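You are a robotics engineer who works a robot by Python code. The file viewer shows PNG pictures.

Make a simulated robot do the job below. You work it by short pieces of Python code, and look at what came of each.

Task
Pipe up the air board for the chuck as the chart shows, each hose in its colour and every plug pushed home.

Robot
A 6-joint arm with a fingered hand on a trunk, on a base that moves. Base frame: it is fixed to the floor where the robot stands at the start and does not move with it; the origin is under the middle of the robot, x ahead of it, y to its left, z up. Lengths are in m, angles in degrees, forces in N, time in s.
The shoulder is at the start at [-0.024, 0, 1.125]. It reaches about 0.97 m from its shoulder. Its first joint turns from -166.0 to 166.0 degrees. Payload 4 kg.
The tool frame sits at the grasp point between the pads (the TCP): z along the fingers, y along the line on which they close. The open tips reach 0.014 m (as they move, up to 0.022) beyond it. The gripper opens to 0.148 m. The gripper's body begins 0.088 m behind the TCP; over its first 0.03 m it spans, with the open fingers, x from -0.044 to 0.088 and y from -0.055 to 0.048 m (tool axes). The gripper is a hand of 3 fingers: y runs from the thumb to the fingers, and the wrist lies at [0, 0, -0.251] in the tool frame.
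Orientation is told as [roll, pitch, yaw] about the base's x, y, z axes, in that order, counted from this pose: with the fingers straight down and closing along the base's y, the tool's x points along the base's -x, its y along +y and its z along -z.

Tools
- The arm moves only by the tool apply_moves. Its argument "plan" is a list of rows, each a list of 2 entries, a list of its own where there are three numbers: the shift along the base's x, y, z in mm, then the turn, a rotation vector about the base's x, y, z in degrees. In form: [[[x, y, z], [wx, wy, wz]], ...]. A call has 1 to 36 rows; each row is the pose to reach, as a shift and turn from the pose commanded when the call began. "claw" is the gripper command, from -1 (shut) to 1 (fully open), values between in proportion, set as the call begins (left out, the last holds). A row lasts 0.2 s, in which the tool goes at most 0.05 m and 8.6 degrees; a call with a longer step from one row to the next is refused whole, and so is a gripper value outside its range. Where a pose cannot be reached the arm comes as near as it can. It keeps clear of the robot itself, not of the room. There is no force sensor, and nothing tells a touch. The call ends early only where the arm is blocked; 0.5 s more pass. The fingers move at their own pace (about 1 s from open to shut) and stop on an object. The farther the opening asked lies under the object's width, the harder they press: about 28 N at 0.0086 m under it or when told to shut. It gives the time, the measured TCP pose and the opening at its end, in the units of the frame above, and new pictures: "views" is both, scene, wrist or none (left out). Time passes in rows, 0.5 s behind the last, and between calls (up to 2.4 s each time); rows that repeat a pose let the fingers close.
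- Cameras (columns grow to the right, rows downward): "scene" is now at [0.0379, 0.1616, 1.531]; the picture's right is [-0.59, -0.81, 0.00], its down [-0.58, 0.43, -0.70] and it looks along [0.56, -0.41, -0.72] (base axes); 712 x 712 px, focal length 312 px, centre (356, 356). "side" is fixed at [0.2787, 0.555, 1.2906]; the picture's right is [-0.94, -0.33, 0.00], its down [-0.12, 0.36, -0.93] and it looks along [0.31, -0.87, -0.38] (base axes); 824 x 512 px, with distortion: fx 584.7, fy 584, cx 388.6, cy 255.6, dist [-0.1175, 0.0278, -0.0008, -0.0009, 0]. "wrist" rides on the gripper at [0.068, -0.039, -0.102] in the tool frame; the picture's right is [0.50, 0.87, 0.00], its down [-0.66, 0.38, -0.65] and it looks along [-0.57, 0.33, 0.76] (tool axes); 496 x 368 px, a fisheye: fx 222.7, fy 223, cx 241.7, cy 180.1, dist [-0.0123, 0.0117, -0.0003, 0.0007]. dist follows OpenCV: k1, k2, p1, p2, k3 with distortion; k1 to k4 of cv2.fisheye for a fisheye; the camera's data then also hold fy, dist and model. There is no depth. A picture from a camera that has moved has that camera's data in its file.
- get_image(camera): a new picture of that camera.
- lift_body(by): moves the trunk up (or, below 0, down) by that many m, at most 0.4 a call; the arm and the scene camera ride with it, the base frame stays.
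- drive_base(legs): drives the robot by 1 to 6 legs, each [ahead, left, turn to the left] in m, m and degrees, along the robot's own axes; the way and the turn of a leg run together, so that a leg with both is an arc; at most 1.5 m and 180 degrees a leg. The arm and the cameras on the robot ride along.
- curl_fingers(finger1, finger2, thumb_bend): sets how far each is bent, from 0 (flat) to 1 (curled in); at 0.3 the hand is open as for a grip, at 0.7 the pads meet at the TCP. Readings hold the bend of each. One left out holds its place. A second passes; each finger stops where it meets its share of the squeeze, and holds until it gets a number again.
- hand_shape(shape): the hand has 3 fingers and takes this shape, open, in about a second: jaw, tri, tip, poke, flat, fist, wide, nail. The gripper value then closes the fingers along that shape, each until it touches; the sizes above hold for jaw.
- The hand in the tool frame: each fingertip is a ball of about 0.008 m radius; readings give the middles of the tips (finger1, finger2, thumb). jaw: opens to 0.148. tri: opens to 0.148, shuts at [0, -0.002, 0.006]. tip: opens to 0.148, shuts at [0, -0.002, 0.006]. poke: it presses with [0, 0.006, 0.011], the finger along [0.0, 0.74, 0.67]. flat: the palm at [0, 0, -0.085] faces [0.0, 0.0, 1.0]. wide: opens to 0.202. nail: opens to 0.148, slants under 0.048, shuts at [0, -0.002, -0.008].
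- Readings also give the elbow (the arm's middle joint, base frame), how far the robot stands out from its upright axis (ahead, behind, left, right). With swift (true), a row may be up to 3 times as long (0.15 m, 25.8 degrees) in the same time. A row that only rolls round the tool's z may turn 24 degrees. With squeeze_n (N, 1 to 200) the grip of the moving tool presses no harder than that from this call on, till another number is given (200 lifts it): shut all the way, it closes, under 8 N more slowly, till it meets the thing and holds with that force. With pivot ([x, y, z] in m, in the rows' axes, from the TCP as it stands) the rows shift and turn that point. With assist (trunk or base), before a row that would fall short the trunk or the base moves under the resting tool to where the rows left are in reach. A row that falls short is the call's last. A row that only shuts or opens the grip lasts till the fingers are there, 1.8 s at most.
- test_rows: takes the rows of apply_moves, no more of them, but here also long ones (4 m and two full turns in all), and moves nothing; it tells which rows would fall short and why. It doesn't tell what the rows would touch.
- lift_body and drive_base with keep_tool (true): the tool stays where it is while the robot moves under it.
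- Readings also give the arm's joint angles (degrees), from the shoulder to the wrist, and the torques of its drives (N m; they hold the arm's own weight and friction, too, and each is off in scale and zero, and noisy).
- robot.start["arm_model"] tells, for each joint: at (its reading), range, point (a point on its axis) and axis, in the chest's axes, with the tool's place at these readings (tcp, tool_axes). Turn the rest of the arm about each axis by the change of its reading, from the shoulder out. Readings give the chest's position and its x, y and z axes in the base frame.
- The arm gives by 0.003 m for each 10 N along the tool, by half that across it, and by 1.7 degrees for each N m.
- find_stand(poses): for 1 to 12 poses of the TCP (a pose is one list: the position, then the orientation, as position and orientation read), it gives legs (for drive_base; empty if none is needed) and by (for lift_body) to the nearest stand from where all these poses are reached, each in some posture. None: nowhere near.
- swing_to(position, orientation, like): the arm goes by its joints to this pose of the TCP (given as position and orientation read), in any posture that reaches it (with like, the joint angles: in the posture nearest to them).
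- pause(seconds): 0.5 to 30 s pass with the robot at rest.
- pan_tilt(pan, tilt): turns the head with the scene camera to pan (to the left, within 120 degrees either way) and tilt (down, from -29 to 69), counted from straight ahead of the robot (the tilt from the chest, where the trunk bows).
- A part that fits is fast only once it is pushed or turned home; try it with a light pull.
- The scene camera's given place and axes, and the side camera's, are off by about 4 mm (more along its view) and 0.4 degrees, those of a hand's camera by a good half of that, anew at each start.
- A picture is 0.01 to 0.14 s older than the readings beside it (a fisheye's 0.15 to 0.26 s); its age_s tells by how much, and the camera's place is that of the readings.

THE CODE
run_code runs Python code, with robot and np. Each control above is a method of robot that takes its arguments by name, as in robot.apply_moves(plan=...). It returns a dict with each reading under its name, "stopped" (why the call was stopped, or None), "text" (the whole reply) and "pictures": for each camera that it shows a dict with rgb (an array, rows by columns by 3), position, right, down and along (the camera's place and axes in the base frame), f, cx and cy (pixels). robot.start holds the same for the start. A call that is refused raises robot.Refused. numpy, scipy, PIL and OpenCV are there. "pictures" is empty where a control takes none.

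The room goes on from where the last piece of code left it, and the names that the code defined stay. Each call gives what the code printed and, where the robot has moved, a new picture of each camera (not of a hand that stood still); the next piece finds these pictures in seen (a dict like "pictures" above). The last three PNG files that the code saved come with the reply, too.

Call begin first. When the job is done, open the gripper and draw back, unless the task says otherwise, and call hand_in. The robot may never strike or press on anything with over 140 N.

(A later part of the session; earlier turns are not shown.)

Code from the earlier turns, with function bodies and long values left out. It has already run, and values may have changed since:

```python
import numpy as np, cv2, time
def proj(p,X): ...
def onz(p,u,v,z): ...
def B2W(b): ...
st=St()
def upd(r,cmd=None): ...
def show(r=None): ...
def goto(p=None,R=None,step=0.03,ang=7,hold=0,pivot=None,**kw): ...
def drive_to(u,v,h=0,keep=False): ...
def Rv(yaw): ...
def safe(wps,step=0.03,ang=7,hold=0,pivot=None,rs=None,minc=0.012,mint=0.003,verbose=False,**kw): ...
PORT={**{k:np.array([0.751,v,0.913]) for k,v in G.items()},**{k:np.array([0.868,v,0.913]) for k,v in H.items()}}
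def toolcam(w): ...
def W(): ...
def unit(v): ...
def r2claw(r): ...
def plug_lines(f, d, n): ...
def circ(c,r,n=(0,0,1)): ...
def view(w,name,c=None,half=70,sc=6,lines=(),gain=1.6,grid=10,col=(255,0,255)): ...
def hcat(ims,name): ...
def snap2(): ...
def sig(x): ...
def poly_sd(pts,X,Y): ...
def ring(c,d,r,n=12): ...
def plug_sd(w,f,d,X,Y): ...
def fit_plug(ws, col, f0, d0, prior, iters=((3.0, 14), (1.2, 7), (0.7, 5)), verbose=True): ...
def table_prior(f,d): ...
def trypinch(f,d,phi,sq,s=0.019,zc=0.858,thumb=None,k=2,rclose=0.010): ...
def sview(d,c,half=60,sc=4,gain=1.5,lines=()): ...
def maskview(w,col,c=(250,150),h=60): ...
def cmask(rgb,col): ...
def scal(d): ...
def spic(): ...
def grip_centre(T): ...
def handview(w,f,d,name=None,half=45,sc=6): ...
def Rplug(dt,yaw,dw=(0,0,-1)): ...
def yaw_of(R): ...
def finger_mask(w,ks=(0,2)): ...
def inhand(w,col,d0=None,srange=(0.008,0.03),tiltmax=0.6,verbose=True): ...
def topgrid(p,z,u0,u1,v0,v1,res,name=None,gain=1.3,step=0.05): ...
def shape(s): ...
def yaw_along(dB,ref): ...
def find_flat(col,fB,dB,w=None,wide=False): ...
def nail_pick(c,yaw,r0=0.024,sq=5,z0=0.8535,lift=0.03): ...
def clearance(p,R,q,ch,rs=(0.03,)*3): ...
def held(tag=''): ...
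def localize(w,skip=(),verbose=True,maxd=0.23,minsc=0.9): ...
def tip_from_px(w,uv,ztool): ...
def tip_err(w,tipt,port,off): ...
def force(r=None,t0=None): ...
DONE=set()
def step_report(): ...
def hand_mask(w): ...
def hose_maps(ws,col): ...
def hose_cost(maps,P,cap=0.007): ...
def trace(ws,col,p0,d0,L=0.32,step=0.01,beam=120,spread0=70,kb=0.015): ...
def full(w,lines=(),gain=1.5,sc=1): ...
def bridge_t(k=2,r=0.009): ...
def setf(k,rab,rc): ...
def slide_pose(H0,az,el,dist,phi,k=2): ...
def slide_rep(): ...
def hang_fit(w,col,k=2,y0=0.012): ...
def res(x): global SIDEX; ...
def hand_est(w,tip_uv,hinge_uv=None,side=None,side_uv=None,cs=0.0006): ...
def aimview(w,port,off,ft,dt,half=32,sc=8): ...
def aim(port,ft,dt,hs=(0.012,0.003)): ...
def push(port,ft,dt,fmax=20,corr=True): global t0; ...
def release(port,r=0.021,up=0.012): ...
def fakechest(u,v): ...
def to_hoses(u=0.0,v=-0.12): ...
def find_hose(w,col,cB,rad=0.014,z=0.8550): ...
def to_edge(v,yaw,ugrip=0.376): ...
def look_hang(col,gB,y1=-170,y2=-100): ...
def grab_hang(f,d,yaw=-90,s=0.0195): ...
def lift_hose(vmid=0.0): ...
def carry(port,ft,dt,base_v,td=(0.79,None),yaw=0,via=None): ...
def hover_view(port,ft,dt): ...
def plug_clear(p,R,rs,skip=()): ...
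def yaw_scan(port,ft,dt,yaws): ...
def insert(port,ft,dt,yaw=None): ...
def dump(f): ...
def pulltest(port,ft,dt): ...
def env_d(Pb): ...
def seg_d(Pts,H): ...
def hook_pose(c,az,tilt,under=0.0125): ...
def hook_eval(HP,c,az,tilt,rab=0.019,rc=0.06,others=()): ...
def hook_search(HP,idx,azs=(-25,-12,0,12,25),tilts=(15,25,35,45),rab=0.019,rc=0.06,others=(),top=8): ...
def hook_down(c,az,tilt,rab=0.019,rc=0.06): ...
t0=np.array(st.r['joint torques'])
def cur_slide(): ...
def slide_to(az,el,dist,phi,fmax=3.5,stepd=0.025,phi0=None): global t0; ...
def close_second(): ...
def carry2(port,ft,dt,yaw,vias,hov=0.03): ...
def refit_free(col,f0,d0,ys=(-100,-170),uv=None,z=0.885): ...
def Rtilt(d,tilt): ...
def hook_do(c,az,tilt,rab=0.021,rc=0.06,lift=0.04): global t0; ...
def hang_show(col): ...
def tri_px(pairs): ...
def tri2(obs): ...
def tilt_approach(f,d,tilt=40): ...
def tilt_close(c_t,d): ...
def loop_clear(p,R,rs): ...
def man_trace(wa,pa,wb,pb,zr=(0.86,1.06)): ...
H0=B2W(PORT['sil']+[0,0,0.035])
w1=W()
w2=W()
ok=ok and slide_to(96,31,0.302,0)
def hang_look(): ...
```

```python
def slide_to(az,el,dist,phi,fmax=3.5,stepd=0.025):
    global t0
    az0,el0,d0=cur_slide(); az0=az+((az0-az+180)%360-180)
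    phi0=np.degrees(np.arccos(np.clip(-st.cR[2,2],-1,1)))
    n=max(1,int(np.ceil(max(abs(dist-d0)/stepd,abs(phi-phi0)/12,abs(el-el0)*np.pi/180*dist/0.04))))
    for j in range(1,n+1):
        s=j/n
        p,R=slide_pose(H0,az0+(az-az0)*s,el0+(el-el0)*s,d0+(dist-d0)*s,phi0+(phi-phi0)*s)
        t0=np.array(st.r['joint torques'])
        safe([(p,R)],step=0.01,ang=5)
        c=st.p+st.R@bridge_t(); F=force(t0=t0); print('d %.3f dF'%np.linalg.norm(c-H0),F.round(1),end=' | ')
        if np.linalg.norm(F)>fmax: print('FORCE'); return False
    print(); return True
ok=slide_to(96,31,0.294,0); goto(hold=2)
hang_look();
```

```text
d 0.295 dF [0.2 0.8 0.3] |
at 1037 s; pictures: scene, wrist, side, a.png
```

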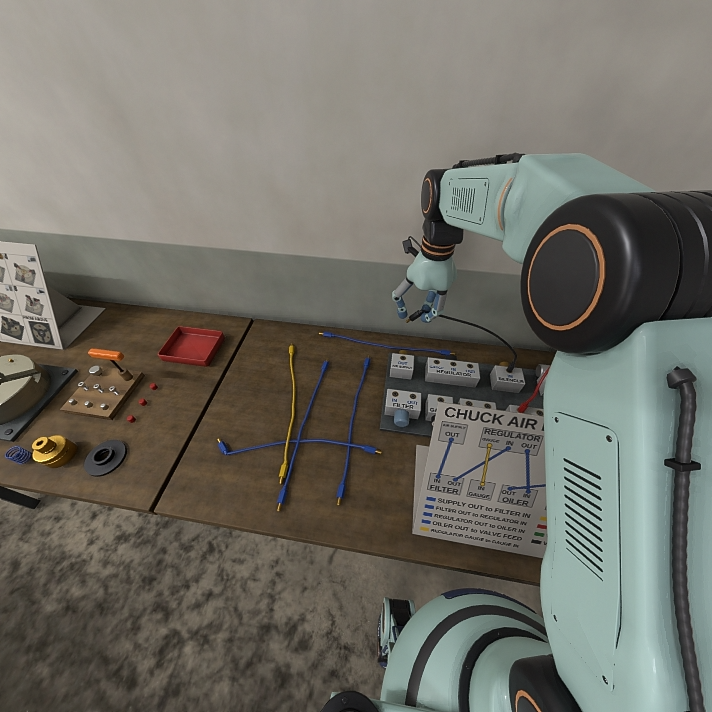

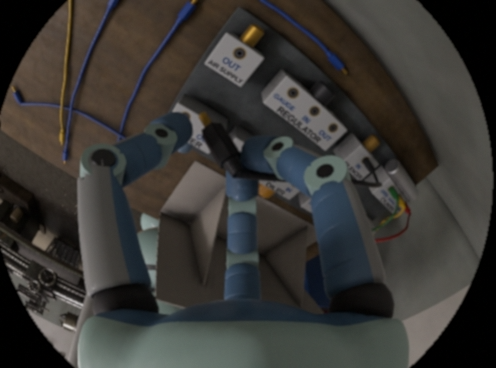

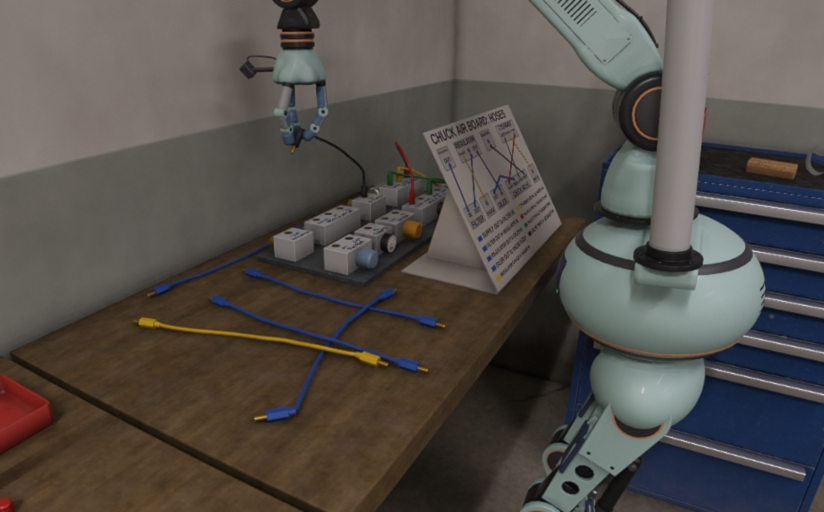

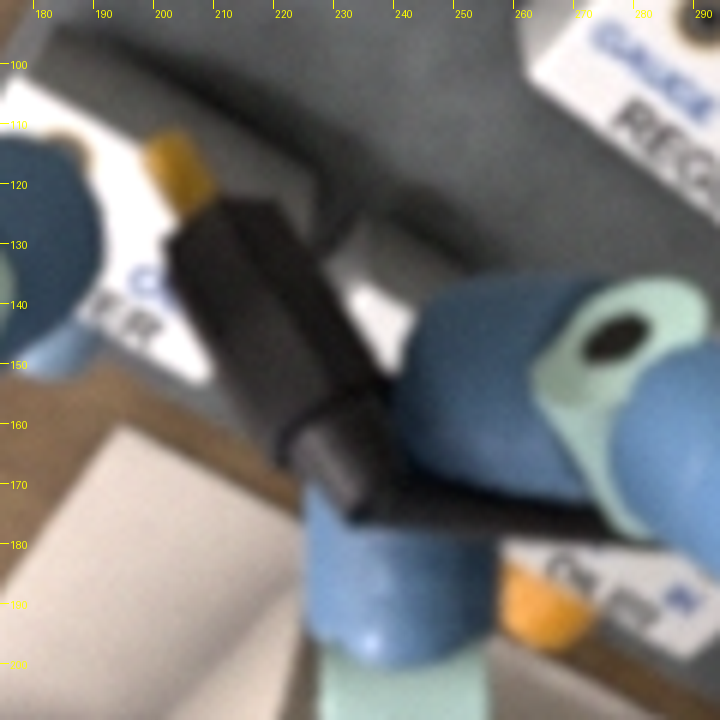

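```python
ok=slide_to(96,31,0.288,0)
ims=[]
for j in range(2):
    r=robot.curl_fingers(thumb_bend=0.71); upd(r,(st.cp,st.cR)); print((np.array(st.r['fingertips'])*1000).round(1).tolist())
    ims.append(view(toolcam(W()),None,c=(235,150),half=50,sc=5,gain=2,grid=10))
hcat(ims,'a.png')
```

```text
d 0.289 dF [-0.3 -0.1  0.1] | 
[[7.4, 3.5, 4.2], [-5.7, 3.8, 5.3], [0.6, -32.1, 9.8]]
[[7.5, 4.2, 6.4], [-6.4, 3.5, 5.1], [-0.5, -21.0, 8.9]]
at 1041 s; pictures: scene, wrist, side, a.png
```

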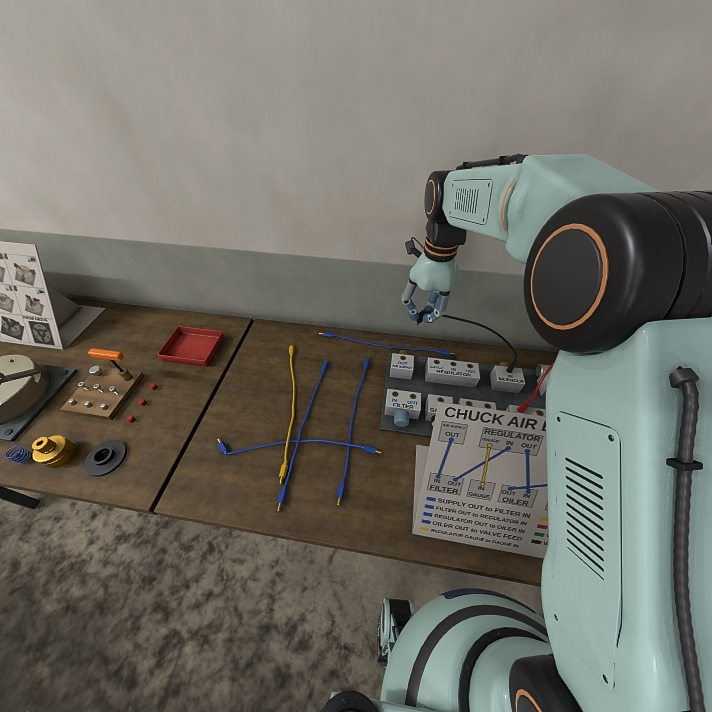

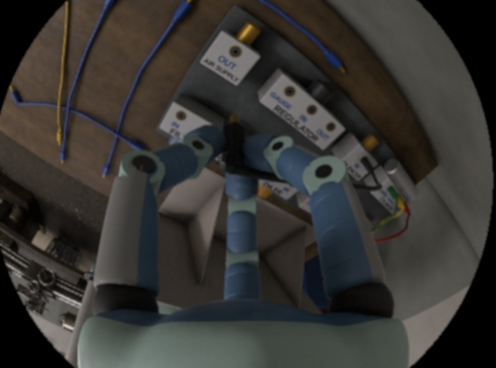

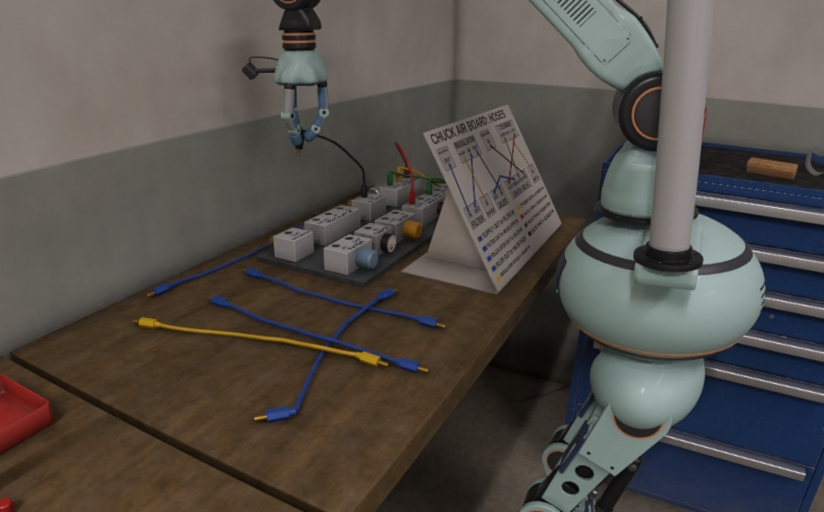

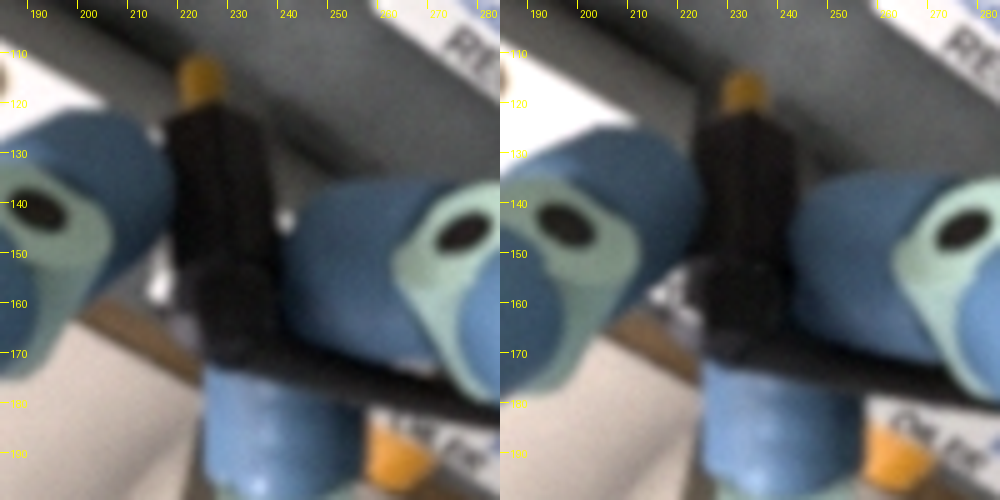

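```python
goto(claw=-1,squeeze_n=22,hold=4); held(); print((np.array(st.r['fingertips'])*1000).round(1).tolist())
w=W(); s_=spic()
hcat([view(toolcam(w),None,c=(240,150),half=45,sc=8,gain=2.4,grid=5),sview(s_,st.p,25,12)],'a.png')
```

```text
held  c [ 0.2 -5.9  6.1] rad 11.5 open 0.0051
[[5.1, 4.4, 5.2], [-5.3, 4.1, 4.5], [0.3, -17.2, 8.7]]
at 1042 s; pictures: scene, wrist, side, a.png
```

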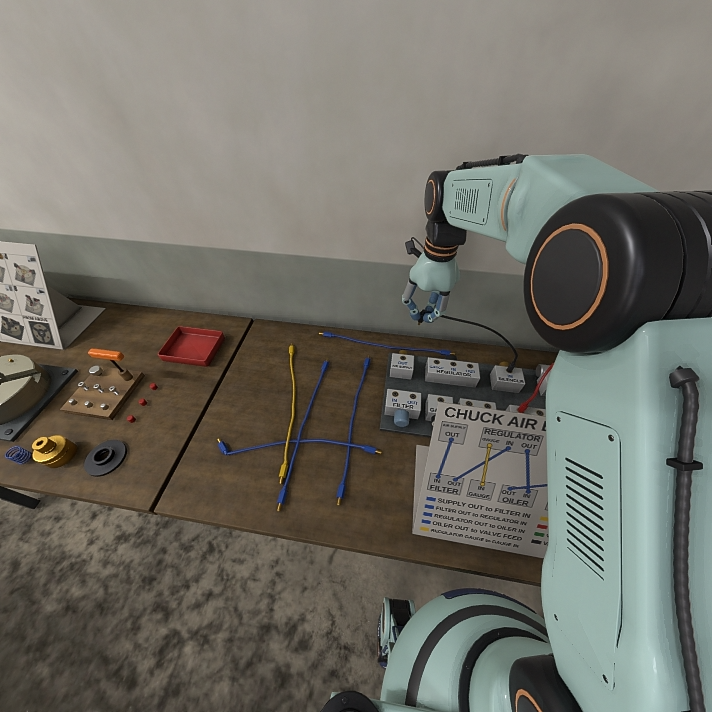

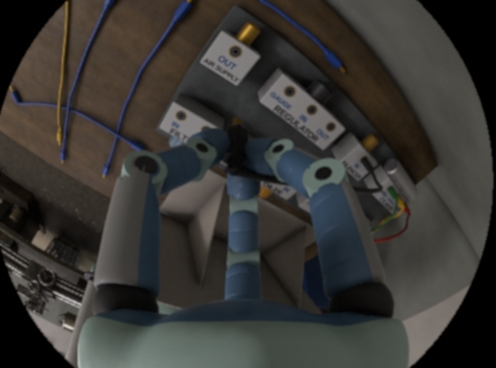

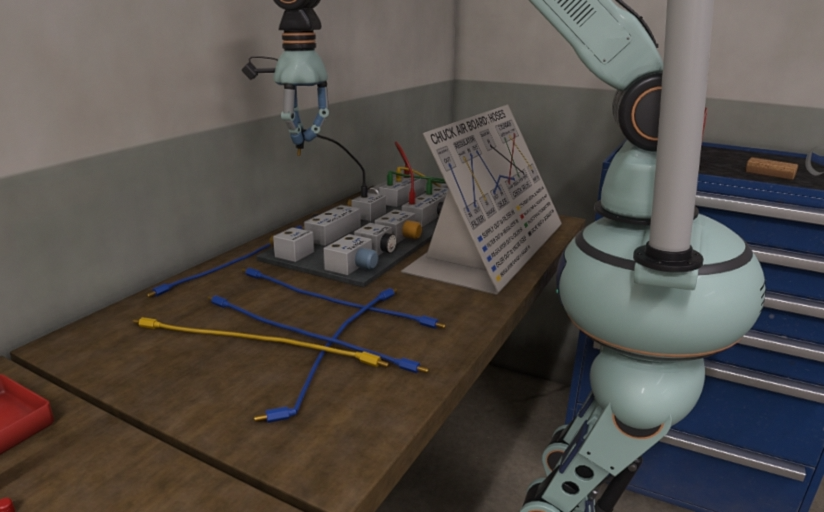

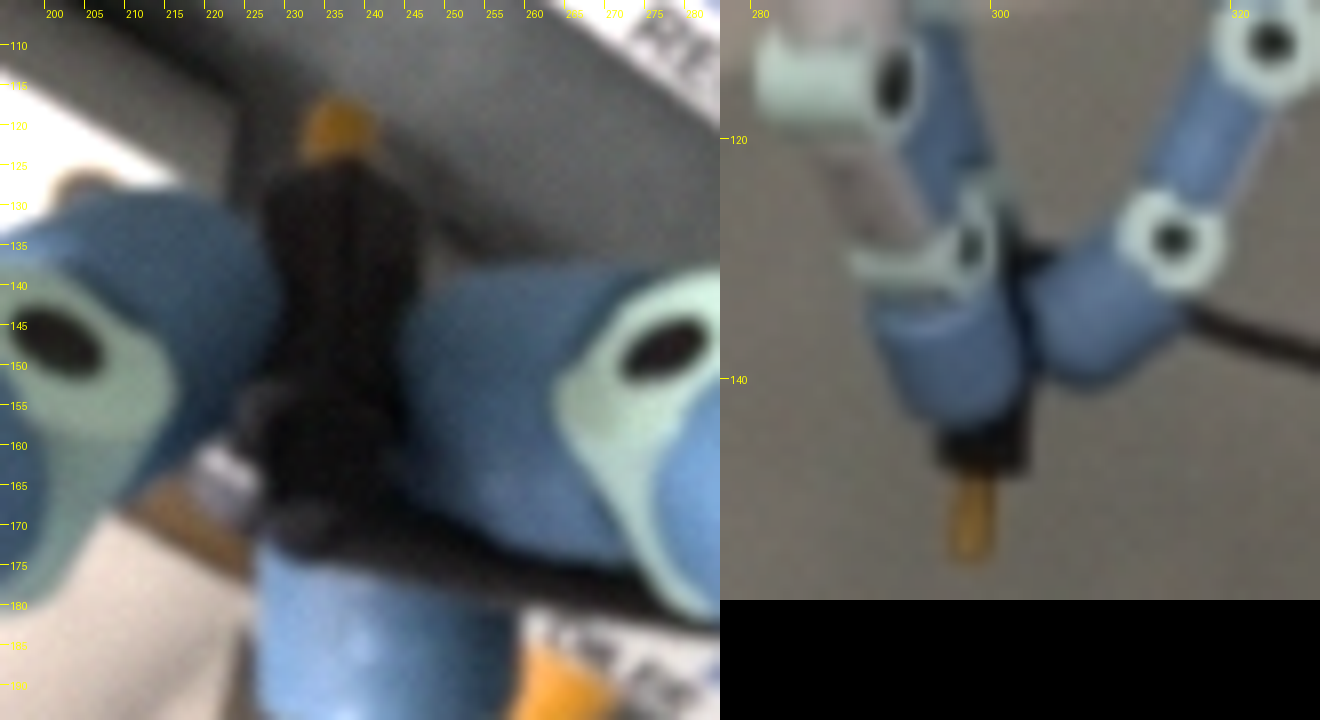

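```python
ft,dt=hand_est(w,(236.8,120.2),(234,169.5))
fw=st.p+st.R@ft; dw=st.R@dt
hcat([sview(s_,st.p,25,12,lines=plug_lines(fw,dw,B2W([1,0,0])))],'a.png')
yaw_scan('v_vent',ft,dt,[-60,-45,-30,-15,0,15])
tipt=ft+dt*0.014; P=PORT['v_vent']
for y in (-120,-90,-60,-45,-30,-15,0,15):
    R_=Rplug(dt,y); print(y,loop_clear(B2W(P-[0,0,0.014])-R_@tipt,R_,[0.012]*3))
```

```text
tip [ 5.4 -7.4 44.3] d [ 0.134 -0.056  0.989] tilt 8.3 s 24.5 res 0.8
plug clearance by yaw -60:2/-11 -45:2/-7 -30:6/3 -15:12/11 0:18/18 15:12/10
-120 {'green': 73, 'yellow1': 83, 'red': 12}
-90 {'green': 76, 'yellow1': 76, 'red': 47}
-60 {'green': 73, 'yellow1': 74, 'red': 62}
-45 {'green': 72, 'yellow1': 76, 'red': 60}
-30 {'green': 74, 'yellow1': 80, 'red': 60}
-15 {'green': 77, 'yellow1': 86, 'red': 60}
0 {'green': 82, 'yellow1': 92, 'red': 62}
15 {'green': 84, 'yellow1': 87, 'red': 65}
at 1042 s; pictures: a.png
```

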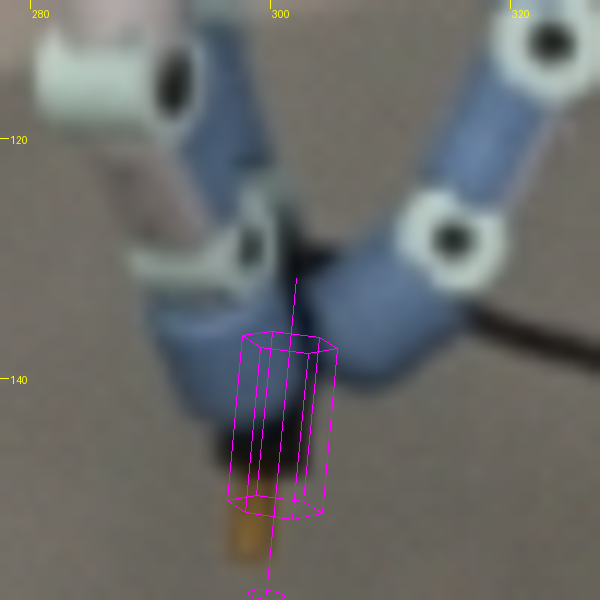

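```python
dump(hand_est)
T_=np.array(st.r['fingertips']); Tw=st.p+T_@st.R.T
al=np.array(s_['along'])
L=[ring(t_,al,0.008,24) if False else circ(t_,0.008,unit(t_-np.array(s_['position']))) for t_ in Tw]
hcat([sview(s_,st.p,25,14,lines=L+plug_lines(fw,dw,B2W([1,0,0])))],'a.png')
print(proj(s_,Tw),proj(s_,fw),proj(s_,fw+dw*0.014))
```

```text
<make_cell w> <make_cell tip_uv> <make_cell hinge_uv> <make_cell side> <make_cell side_uv> <make_cell cs> <make_cell c> <make_cell tc> <make_cell un> 
 toolcam + NULL w ()1 =>tc grip_centre + NULL w 'tips' <binary_subscr> ()1 <unpack_sequenc> =>c =>rad 
 w 'tips' <binary_subscr> =>T ((0, 1), (1, 2), (0, 2)) <get_iter> i j <swap> <build_list> <swap> <get_iter> <for_iter to L2> <unpack_sequenc> =>i, j np linalg norm + NULL|self T, i None 2 <build_slice> <build_tuple> <binary_subscr> T, j None 2 <build_slice> <build_tuple> <binary_subscr> <binary_op -> ()1 <list_append> <jump_backward to L1> <end_for> =>dd =>i =>j 
 min + NULL dd ()1 0.016 <compare_op bool(<)> <pop_jump_if_fa to L3> 
 ((0, 1), (1, 2), (0, 2)) int + NULL np argmin + NULL|self dd ()1 ()1 <binary_subscr> <unpack_sequenc> =>i, j 3 i <binary_op -> j <binary_op -> =>k, T i <binary_subscr> T, j <binary_subscr> <binary_op +> 2 <binary_op /> =>m unit + NULL T, k <binary_subscr> m <binary_op -> <build_list> (1, 1, 0) <list_extend> <binary_op *> ()1 =>e, T k <binary_subscr> e 0.0118 <binary_op *> <binary_op -> None 2 <binary_slice> c None 2 =>_SLICE 
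 <code object un at 0x7f08f7e0bb30, file "<string>", line 7> <make_function> =>un 
 c cs hinge_uv side side_uv tc tip_uv un w <build_tuple> <code object res at 0x5583a5574070, file "<string>", line 8> <make_function> <set_function_a closure> =>res 
 least_squares + NULL res np r_ c <build_list> (0, 0, 0.02) <list_extend> <binary_op +> 0 0 <build_tuple> <binary_subscr> 0.001 <build_list> 3 <binary_op *> 0.03 <build_list> 2 <binary_op *> <binary_op +> ('x_scale',) ()3 =>s un s x ()1 <unpack_sequenc> =>f =>d 
 print + NULL 'tip' f d 0.014 <binary_op *> <binary_op +> 1000 <binary_op *> round + NULL|self 1 ()1 'd' d round + NULL|self 3 ()1 'tilt %.1f' np degrees + NULL|self np arccos + NULL|self d 2 <binary_subscr> ()1 ()1 <binary_op %> 's %.1f' f c <binary_op -> d <binary_op @> 1000 <binary_op *> <binary_op %> 'res' np abs + NULL|self s fun ()1 max + NULL|self ()0 round + NULL|self 1 ()1 ()8 
 f d <build_tuple> <return_value> 
 <swap> 
 <swap> =>j =>i <reraise>
[[302.0663 136.2123]
 [306.7656 136.2439]
 [298.2118 140.349 ]] [300.3945 150.7662] [299.7125 158.078 ]
at 1042 s; pictures: a.png
```

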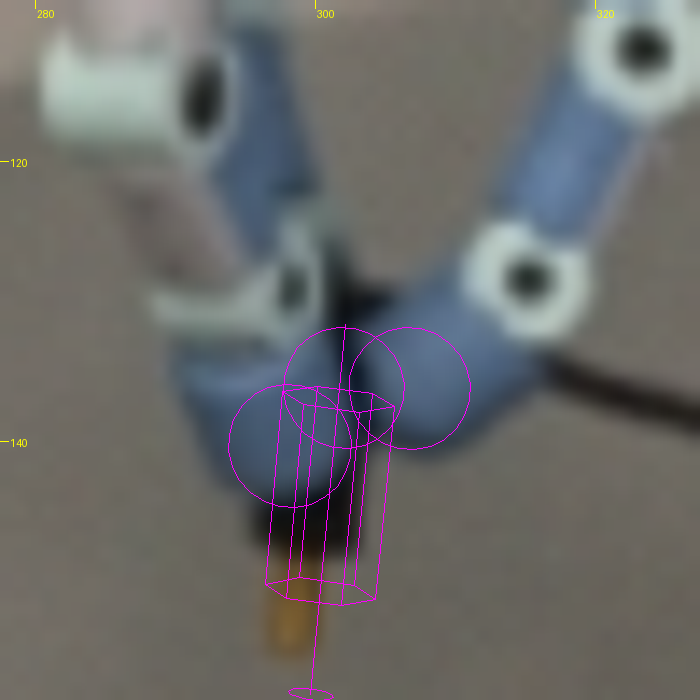

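```python
X,er=tri2([(w,(236.8,120.2)),(s_,(298.2,154.8))]); print(er,(w['tR'].T@(X-w['tp'])*1000).round(1))
ft2,dt2=hand_est(w,(236.8,120.2),(234,169.5),side=s_,side_uv=(298.2,154.8),cs=0.0012)
fw=st.p+st.R@ft2; dw=st.R@dt2
hcat([sview(s_,st.p,25,12,lines=plug_lines(fw,dw,B2W([1,0,0]))),view(toolcam(w),None,c=(240,150),half=45,sc=7,gain=2.4,grid=5,lines=plug_lines(ft2,dt2,np.array([1.,0,0])))],'a.png')
```

```text
[[0.1, 0.5], [-0.1, 0.1]] [ 7.3 -8.3 38.3]
tip [ 7.2 -8.3 40. ] d [ 0.113 -0.045  0.993] tilt 7.0 s 20.5 res 2.6
at 1042 s; pictures: a.png
```

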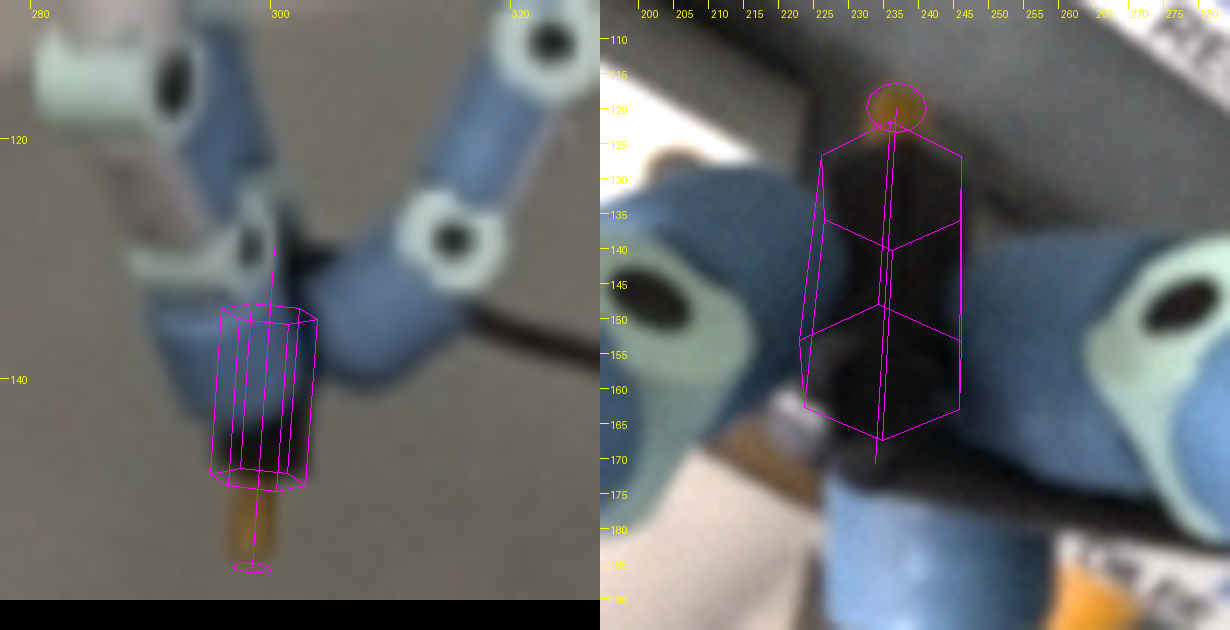

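```python
ft,dt=ft2,dt2
safe([(B2W([0.86,-0.42,1.17]),Rv(-155)),(B2W([0.85,-0.51,1.195]),Rv(-90))],step=0.012,ang=6,hold=1); held()
drive_to(0.272,-0.52,0,keep=True); held()
carry2('v_vent',ft,dt,0,[(0.80,-0.60,1.17,-30),(0.775,-0.65,1.08),(0.765,-0.655,1.02)],hov=0.04)
w=hover_view('v_vent',ft,dt)
```

```text
held  c [ 0.2 -5.9  6.1] rad 11.5 open 0.0056
base (array([ 0.2722, -0.5212]), 1.3000000000000007) None chest [ 0.2316 -0.5236  1.171 ] [0.629, 0.26, 0.334, 0.26]
held  c [ 0.7 -5.7  6. ] rad 11.6 open 0.0057
max dist 0.25464411435719136
held  c [ 1.7 -5.7  5.6] rad 11.3 open 0.0057
loc ['v_feed'] [[0.9, 0.6]] -> [0.86 0.55]
at 1057 s; pictures: scene, wrist, side, a.png
```

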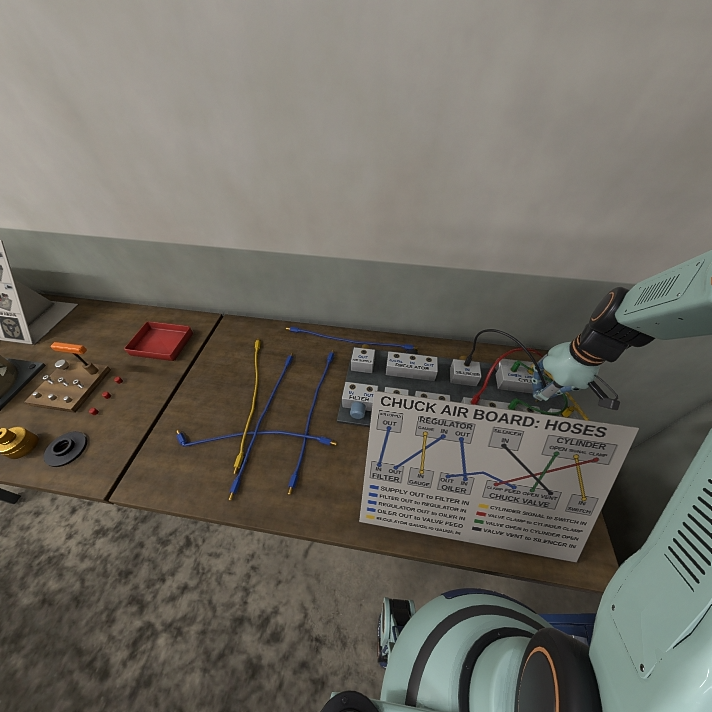

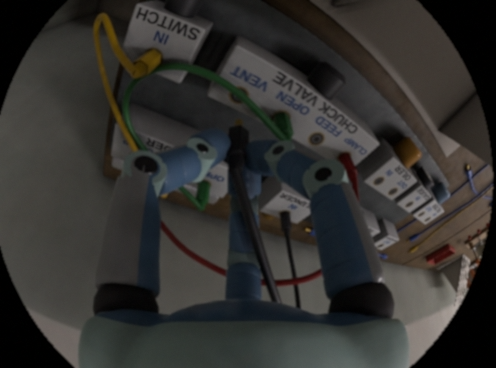

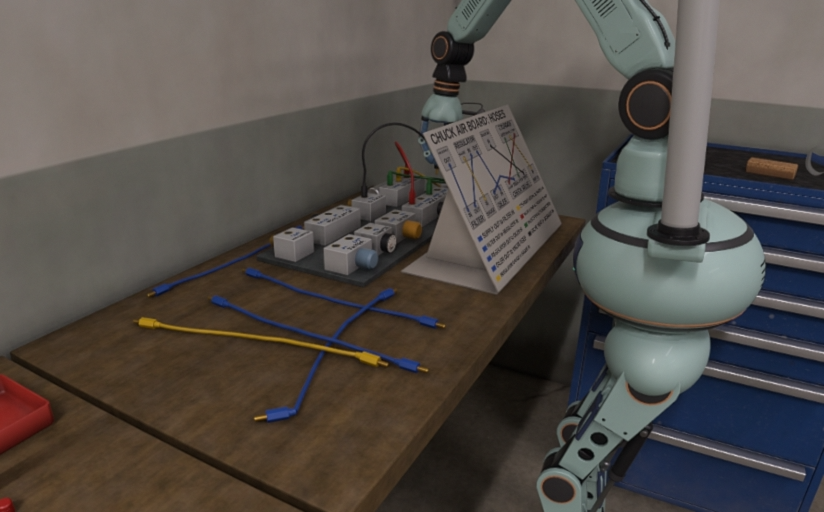

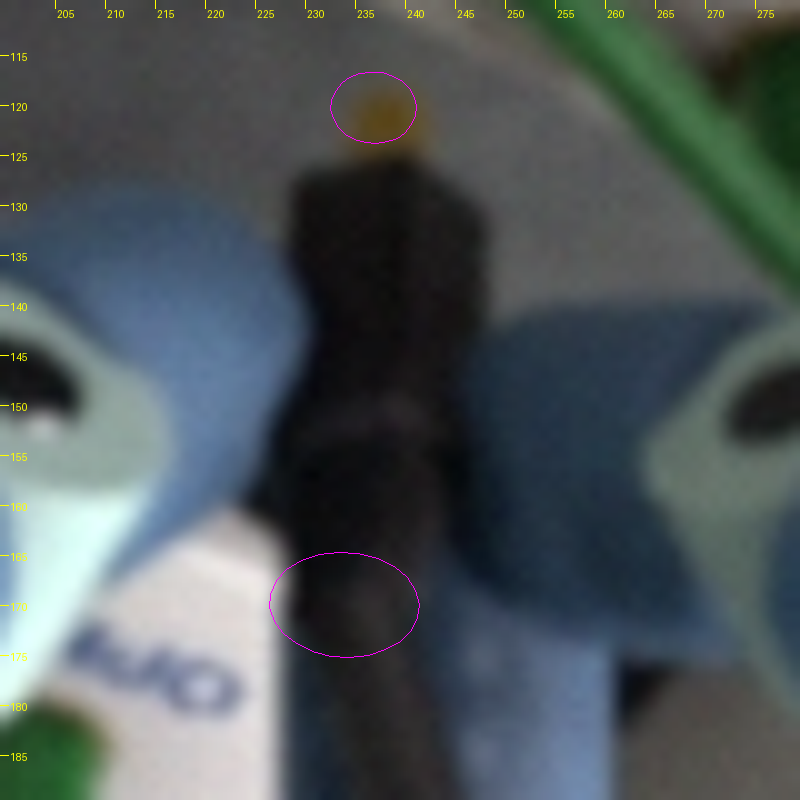

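```python
def hand_est2(w,tip,hinge,ztip):
    tc=toolcam(w); T=onz(tc,tip[0],tip[1],ztip)
    zs=np.arange(ztip-0.052,ztip-0.035,0.0001); Hs=np.array([onz(tc,hinge[0],hinge[1],z) for z in zs])
    Hn=Hs[np.abs(np.linalg.norm(Hs-T,axis=1)-0.0495).argmin()]; d=unit(T-Hn)
    print('tip',(T*1000).round(1),'d',d.round(3)); return T-d*0.014,d
ft,dt=hand_est2(w,(238,121.5),(235,170),0.0392)
tipt=ft+dt*0.014; R=Rplug(dt,0); P=PORT['v_vent']
safe([(B2W(P+[0.014,0,0.035])-R@tipt,R),(B2W(P+[0.014,0,0.007])-R@tipt,R)],step=0.006,hold=1); w1=W()
safe([(B2W(P+[0.0,0,0.007])-R@tipt,R)],step=0.004,hold=2); w=W(); held()
off=localize(w,minsc=0.78); e=tip_err(w,tipt,'v_vent',off); print(e*1000)
hcat([view(w1,None,c=(240,130),half=70,sc=4,gain=2.4),view(w,None,c=(240,130),half=70,sc=4,gain=2.4),aimview(w,'v_vent',off,ft,dt)],'a.png')
```

```text
tip [ 6.8 -7.1 39.2] d [ 0.086 -0.025  0.996]
held  c [ 1.7 -5.7  5.6] rad 11.3 open 0.0057
no ports seen
[-0.5831 -1.4742  6.3545]
at 1061 s; pictures: scene, wrist, side, a.png
```

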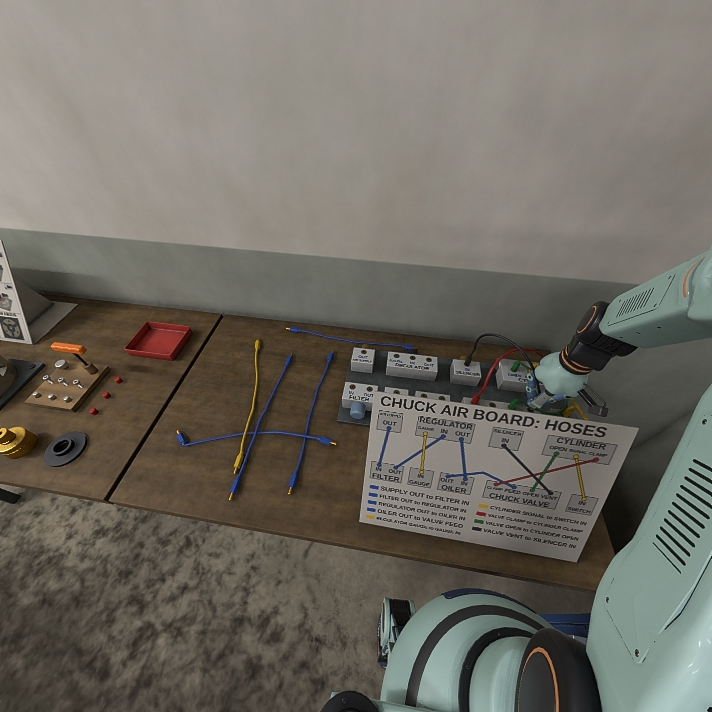

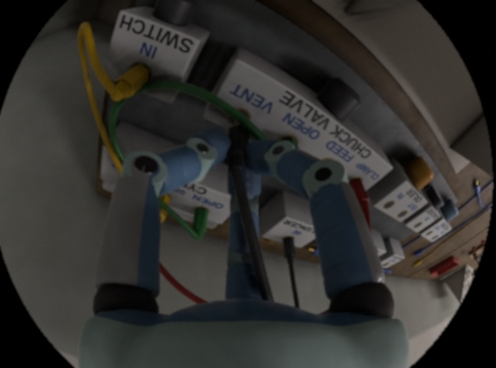

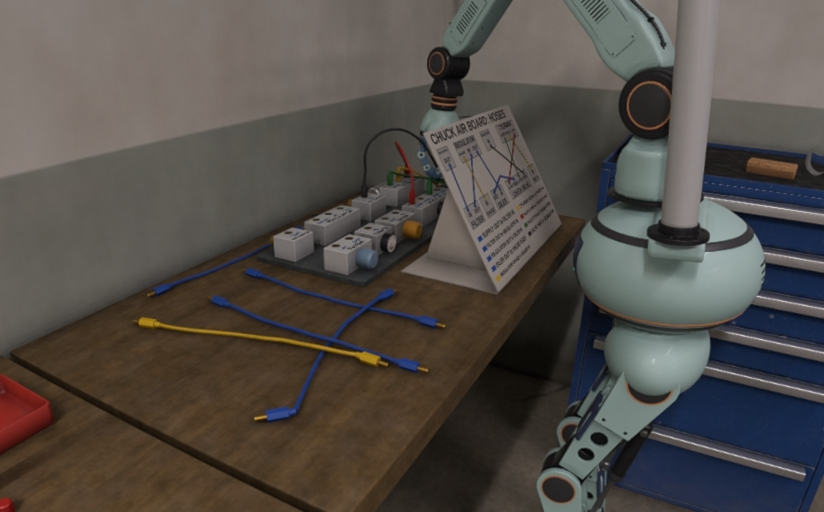

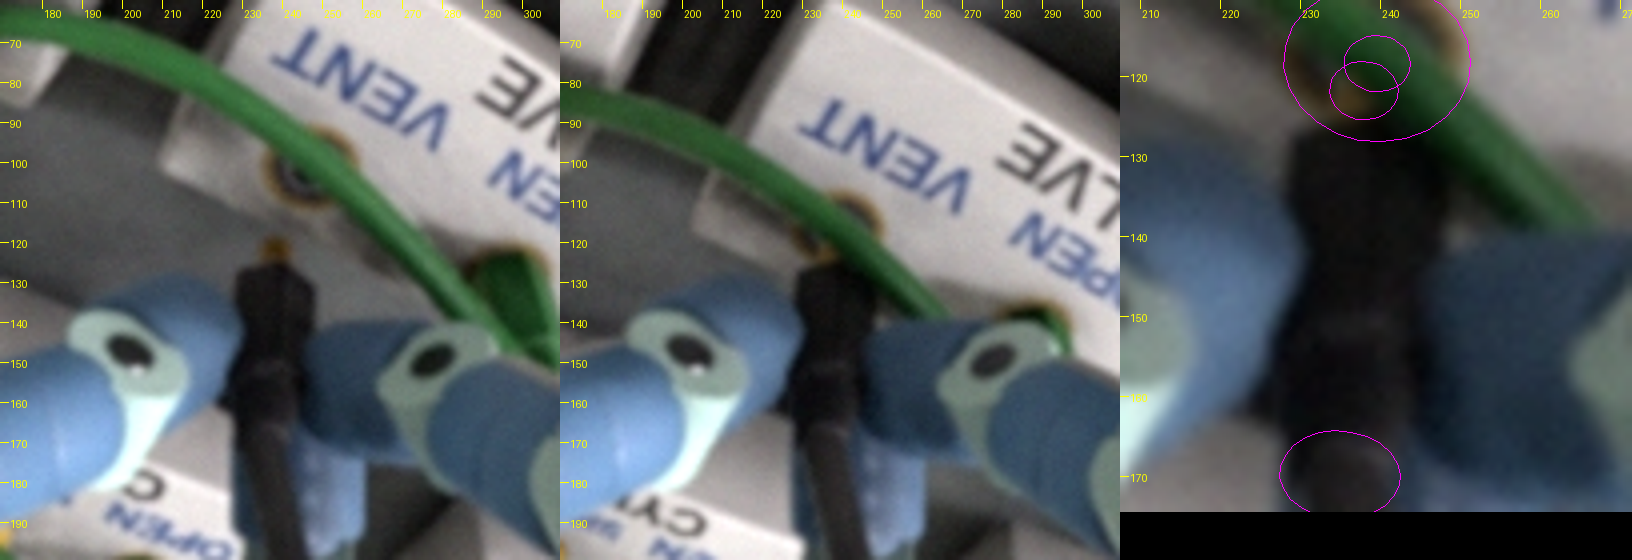

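```python
off=np.array([0.0001,-0.0003,0]); e=tip_err(w,tipt,'v_vent',off)
goto(st.cp-B2W(e-[0,0,0.003]),step=0.004,hold=2); w=W()
st.off=off; st.e=tip_err(w,tipt,'v_vent',off); print(st.e*1000)
im=aimview(w,'v_vent',off,ft,dt)
ok=push('v_vent',ft,dt)
if ok and pulltest('v_vent',ft,dt):
    DONE.add('v_vent'); hcat([im,release('v_vent')],'a.png')
else: hcat([im,view(W(),None,c=(240,140),half=50,sc=5,gain=2.4)],'a.png')
show()
```

```text
[0.0187 0.9697 2.7256]
push depth:F -1.2:-0(0,-0) 0.9:1(-1,-0) 2.2:3(-1,-1) 3.7:5(-0,-2) 6.0:5(-1,-1) 7.2:5(0,-2) 8.0:9(-1,-1) 9.5:12(-1,-1) 8.7:14(-1,-1) 11.4:16(-1,-1) 14.4:14(-0,-2) 14.6:18(-0,-2) 14.9:21(-1,-2)
held  c [ 3.2 -5.1  5.4] rad 11.6 open 0.0065
pull depth:F 14.0:5 13.9:1 13.5:-3 13.3:-5 13.3:-6 13.0:-7 14.6:13 14.3:5 HOLDS
t 1075.2 B [ 0.7572 -0.6495  0.9427] ori [1.5, -5.1, -10.2] open 0.0265 bend [0.63, 0.63, 0.63] q [17.2, 33.0, 0.0, 106.5, 7.4, 32.5, -111.8] stop None
at 1075 s; pictures: scene, wrist, side, a.png
```

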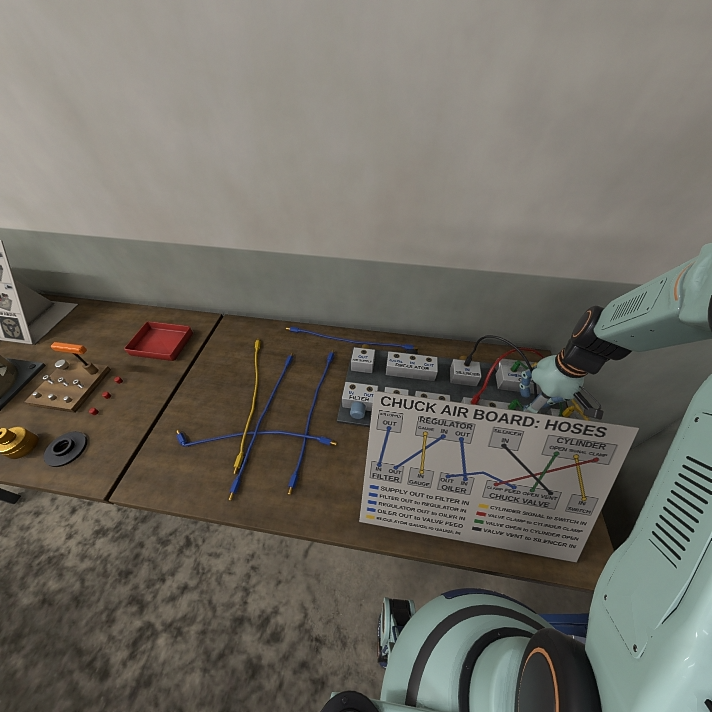

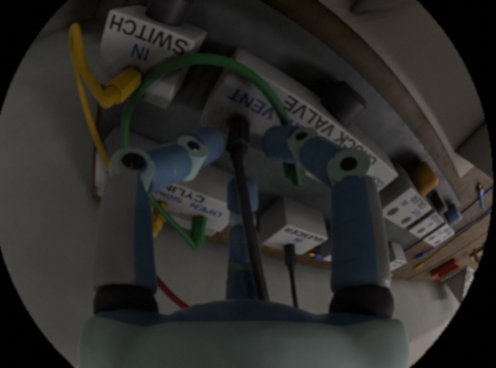

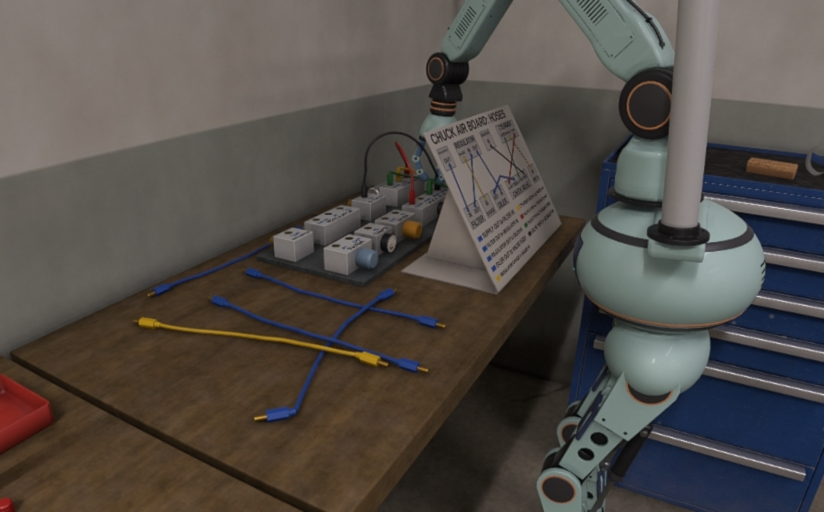

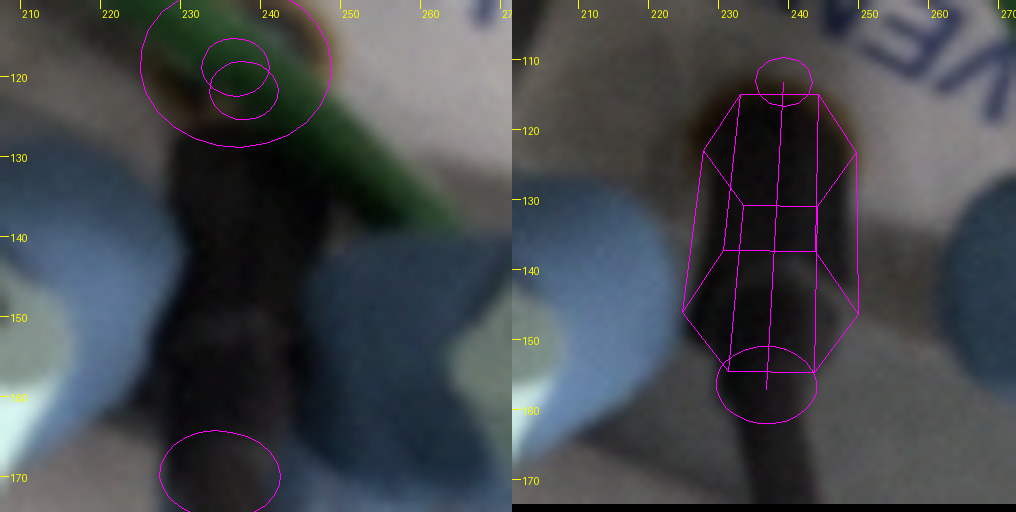

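```python
t0=np.array(st.r['joint torques'])
for k in range(3):
    goto(st.cp+[0,0,0.025],step=0.008,hold=1); print(force(t0=t0))
goto(claw=r2claw(0.035),hold=2)
goto(st.cp+[0,0,0.10],step=0.015,hold=1)
goto(claw=0.6,hold=2)
safe([(B2W([0.82,-0.56,1.12]),Rv(-60))],step=0.03,ang=8,hold=2); wa=W()
safe([(B2W([0.78,-0.56,1.12]),Rv(-170))],step=0.03,ang=8,hold=2); wb=W()
hcat([full(wa,sc=2,gain=2),full(wb,sc=2,gain=2)],'a.png')
```

```text
[ 0.694   0.4041 -1.2417]
[ 0.3448  0.129  -0.5633]
[ 0.262  -0.0551 -1.0542]
at 1089 s; pictures: scene, wrist, side, a.png
```

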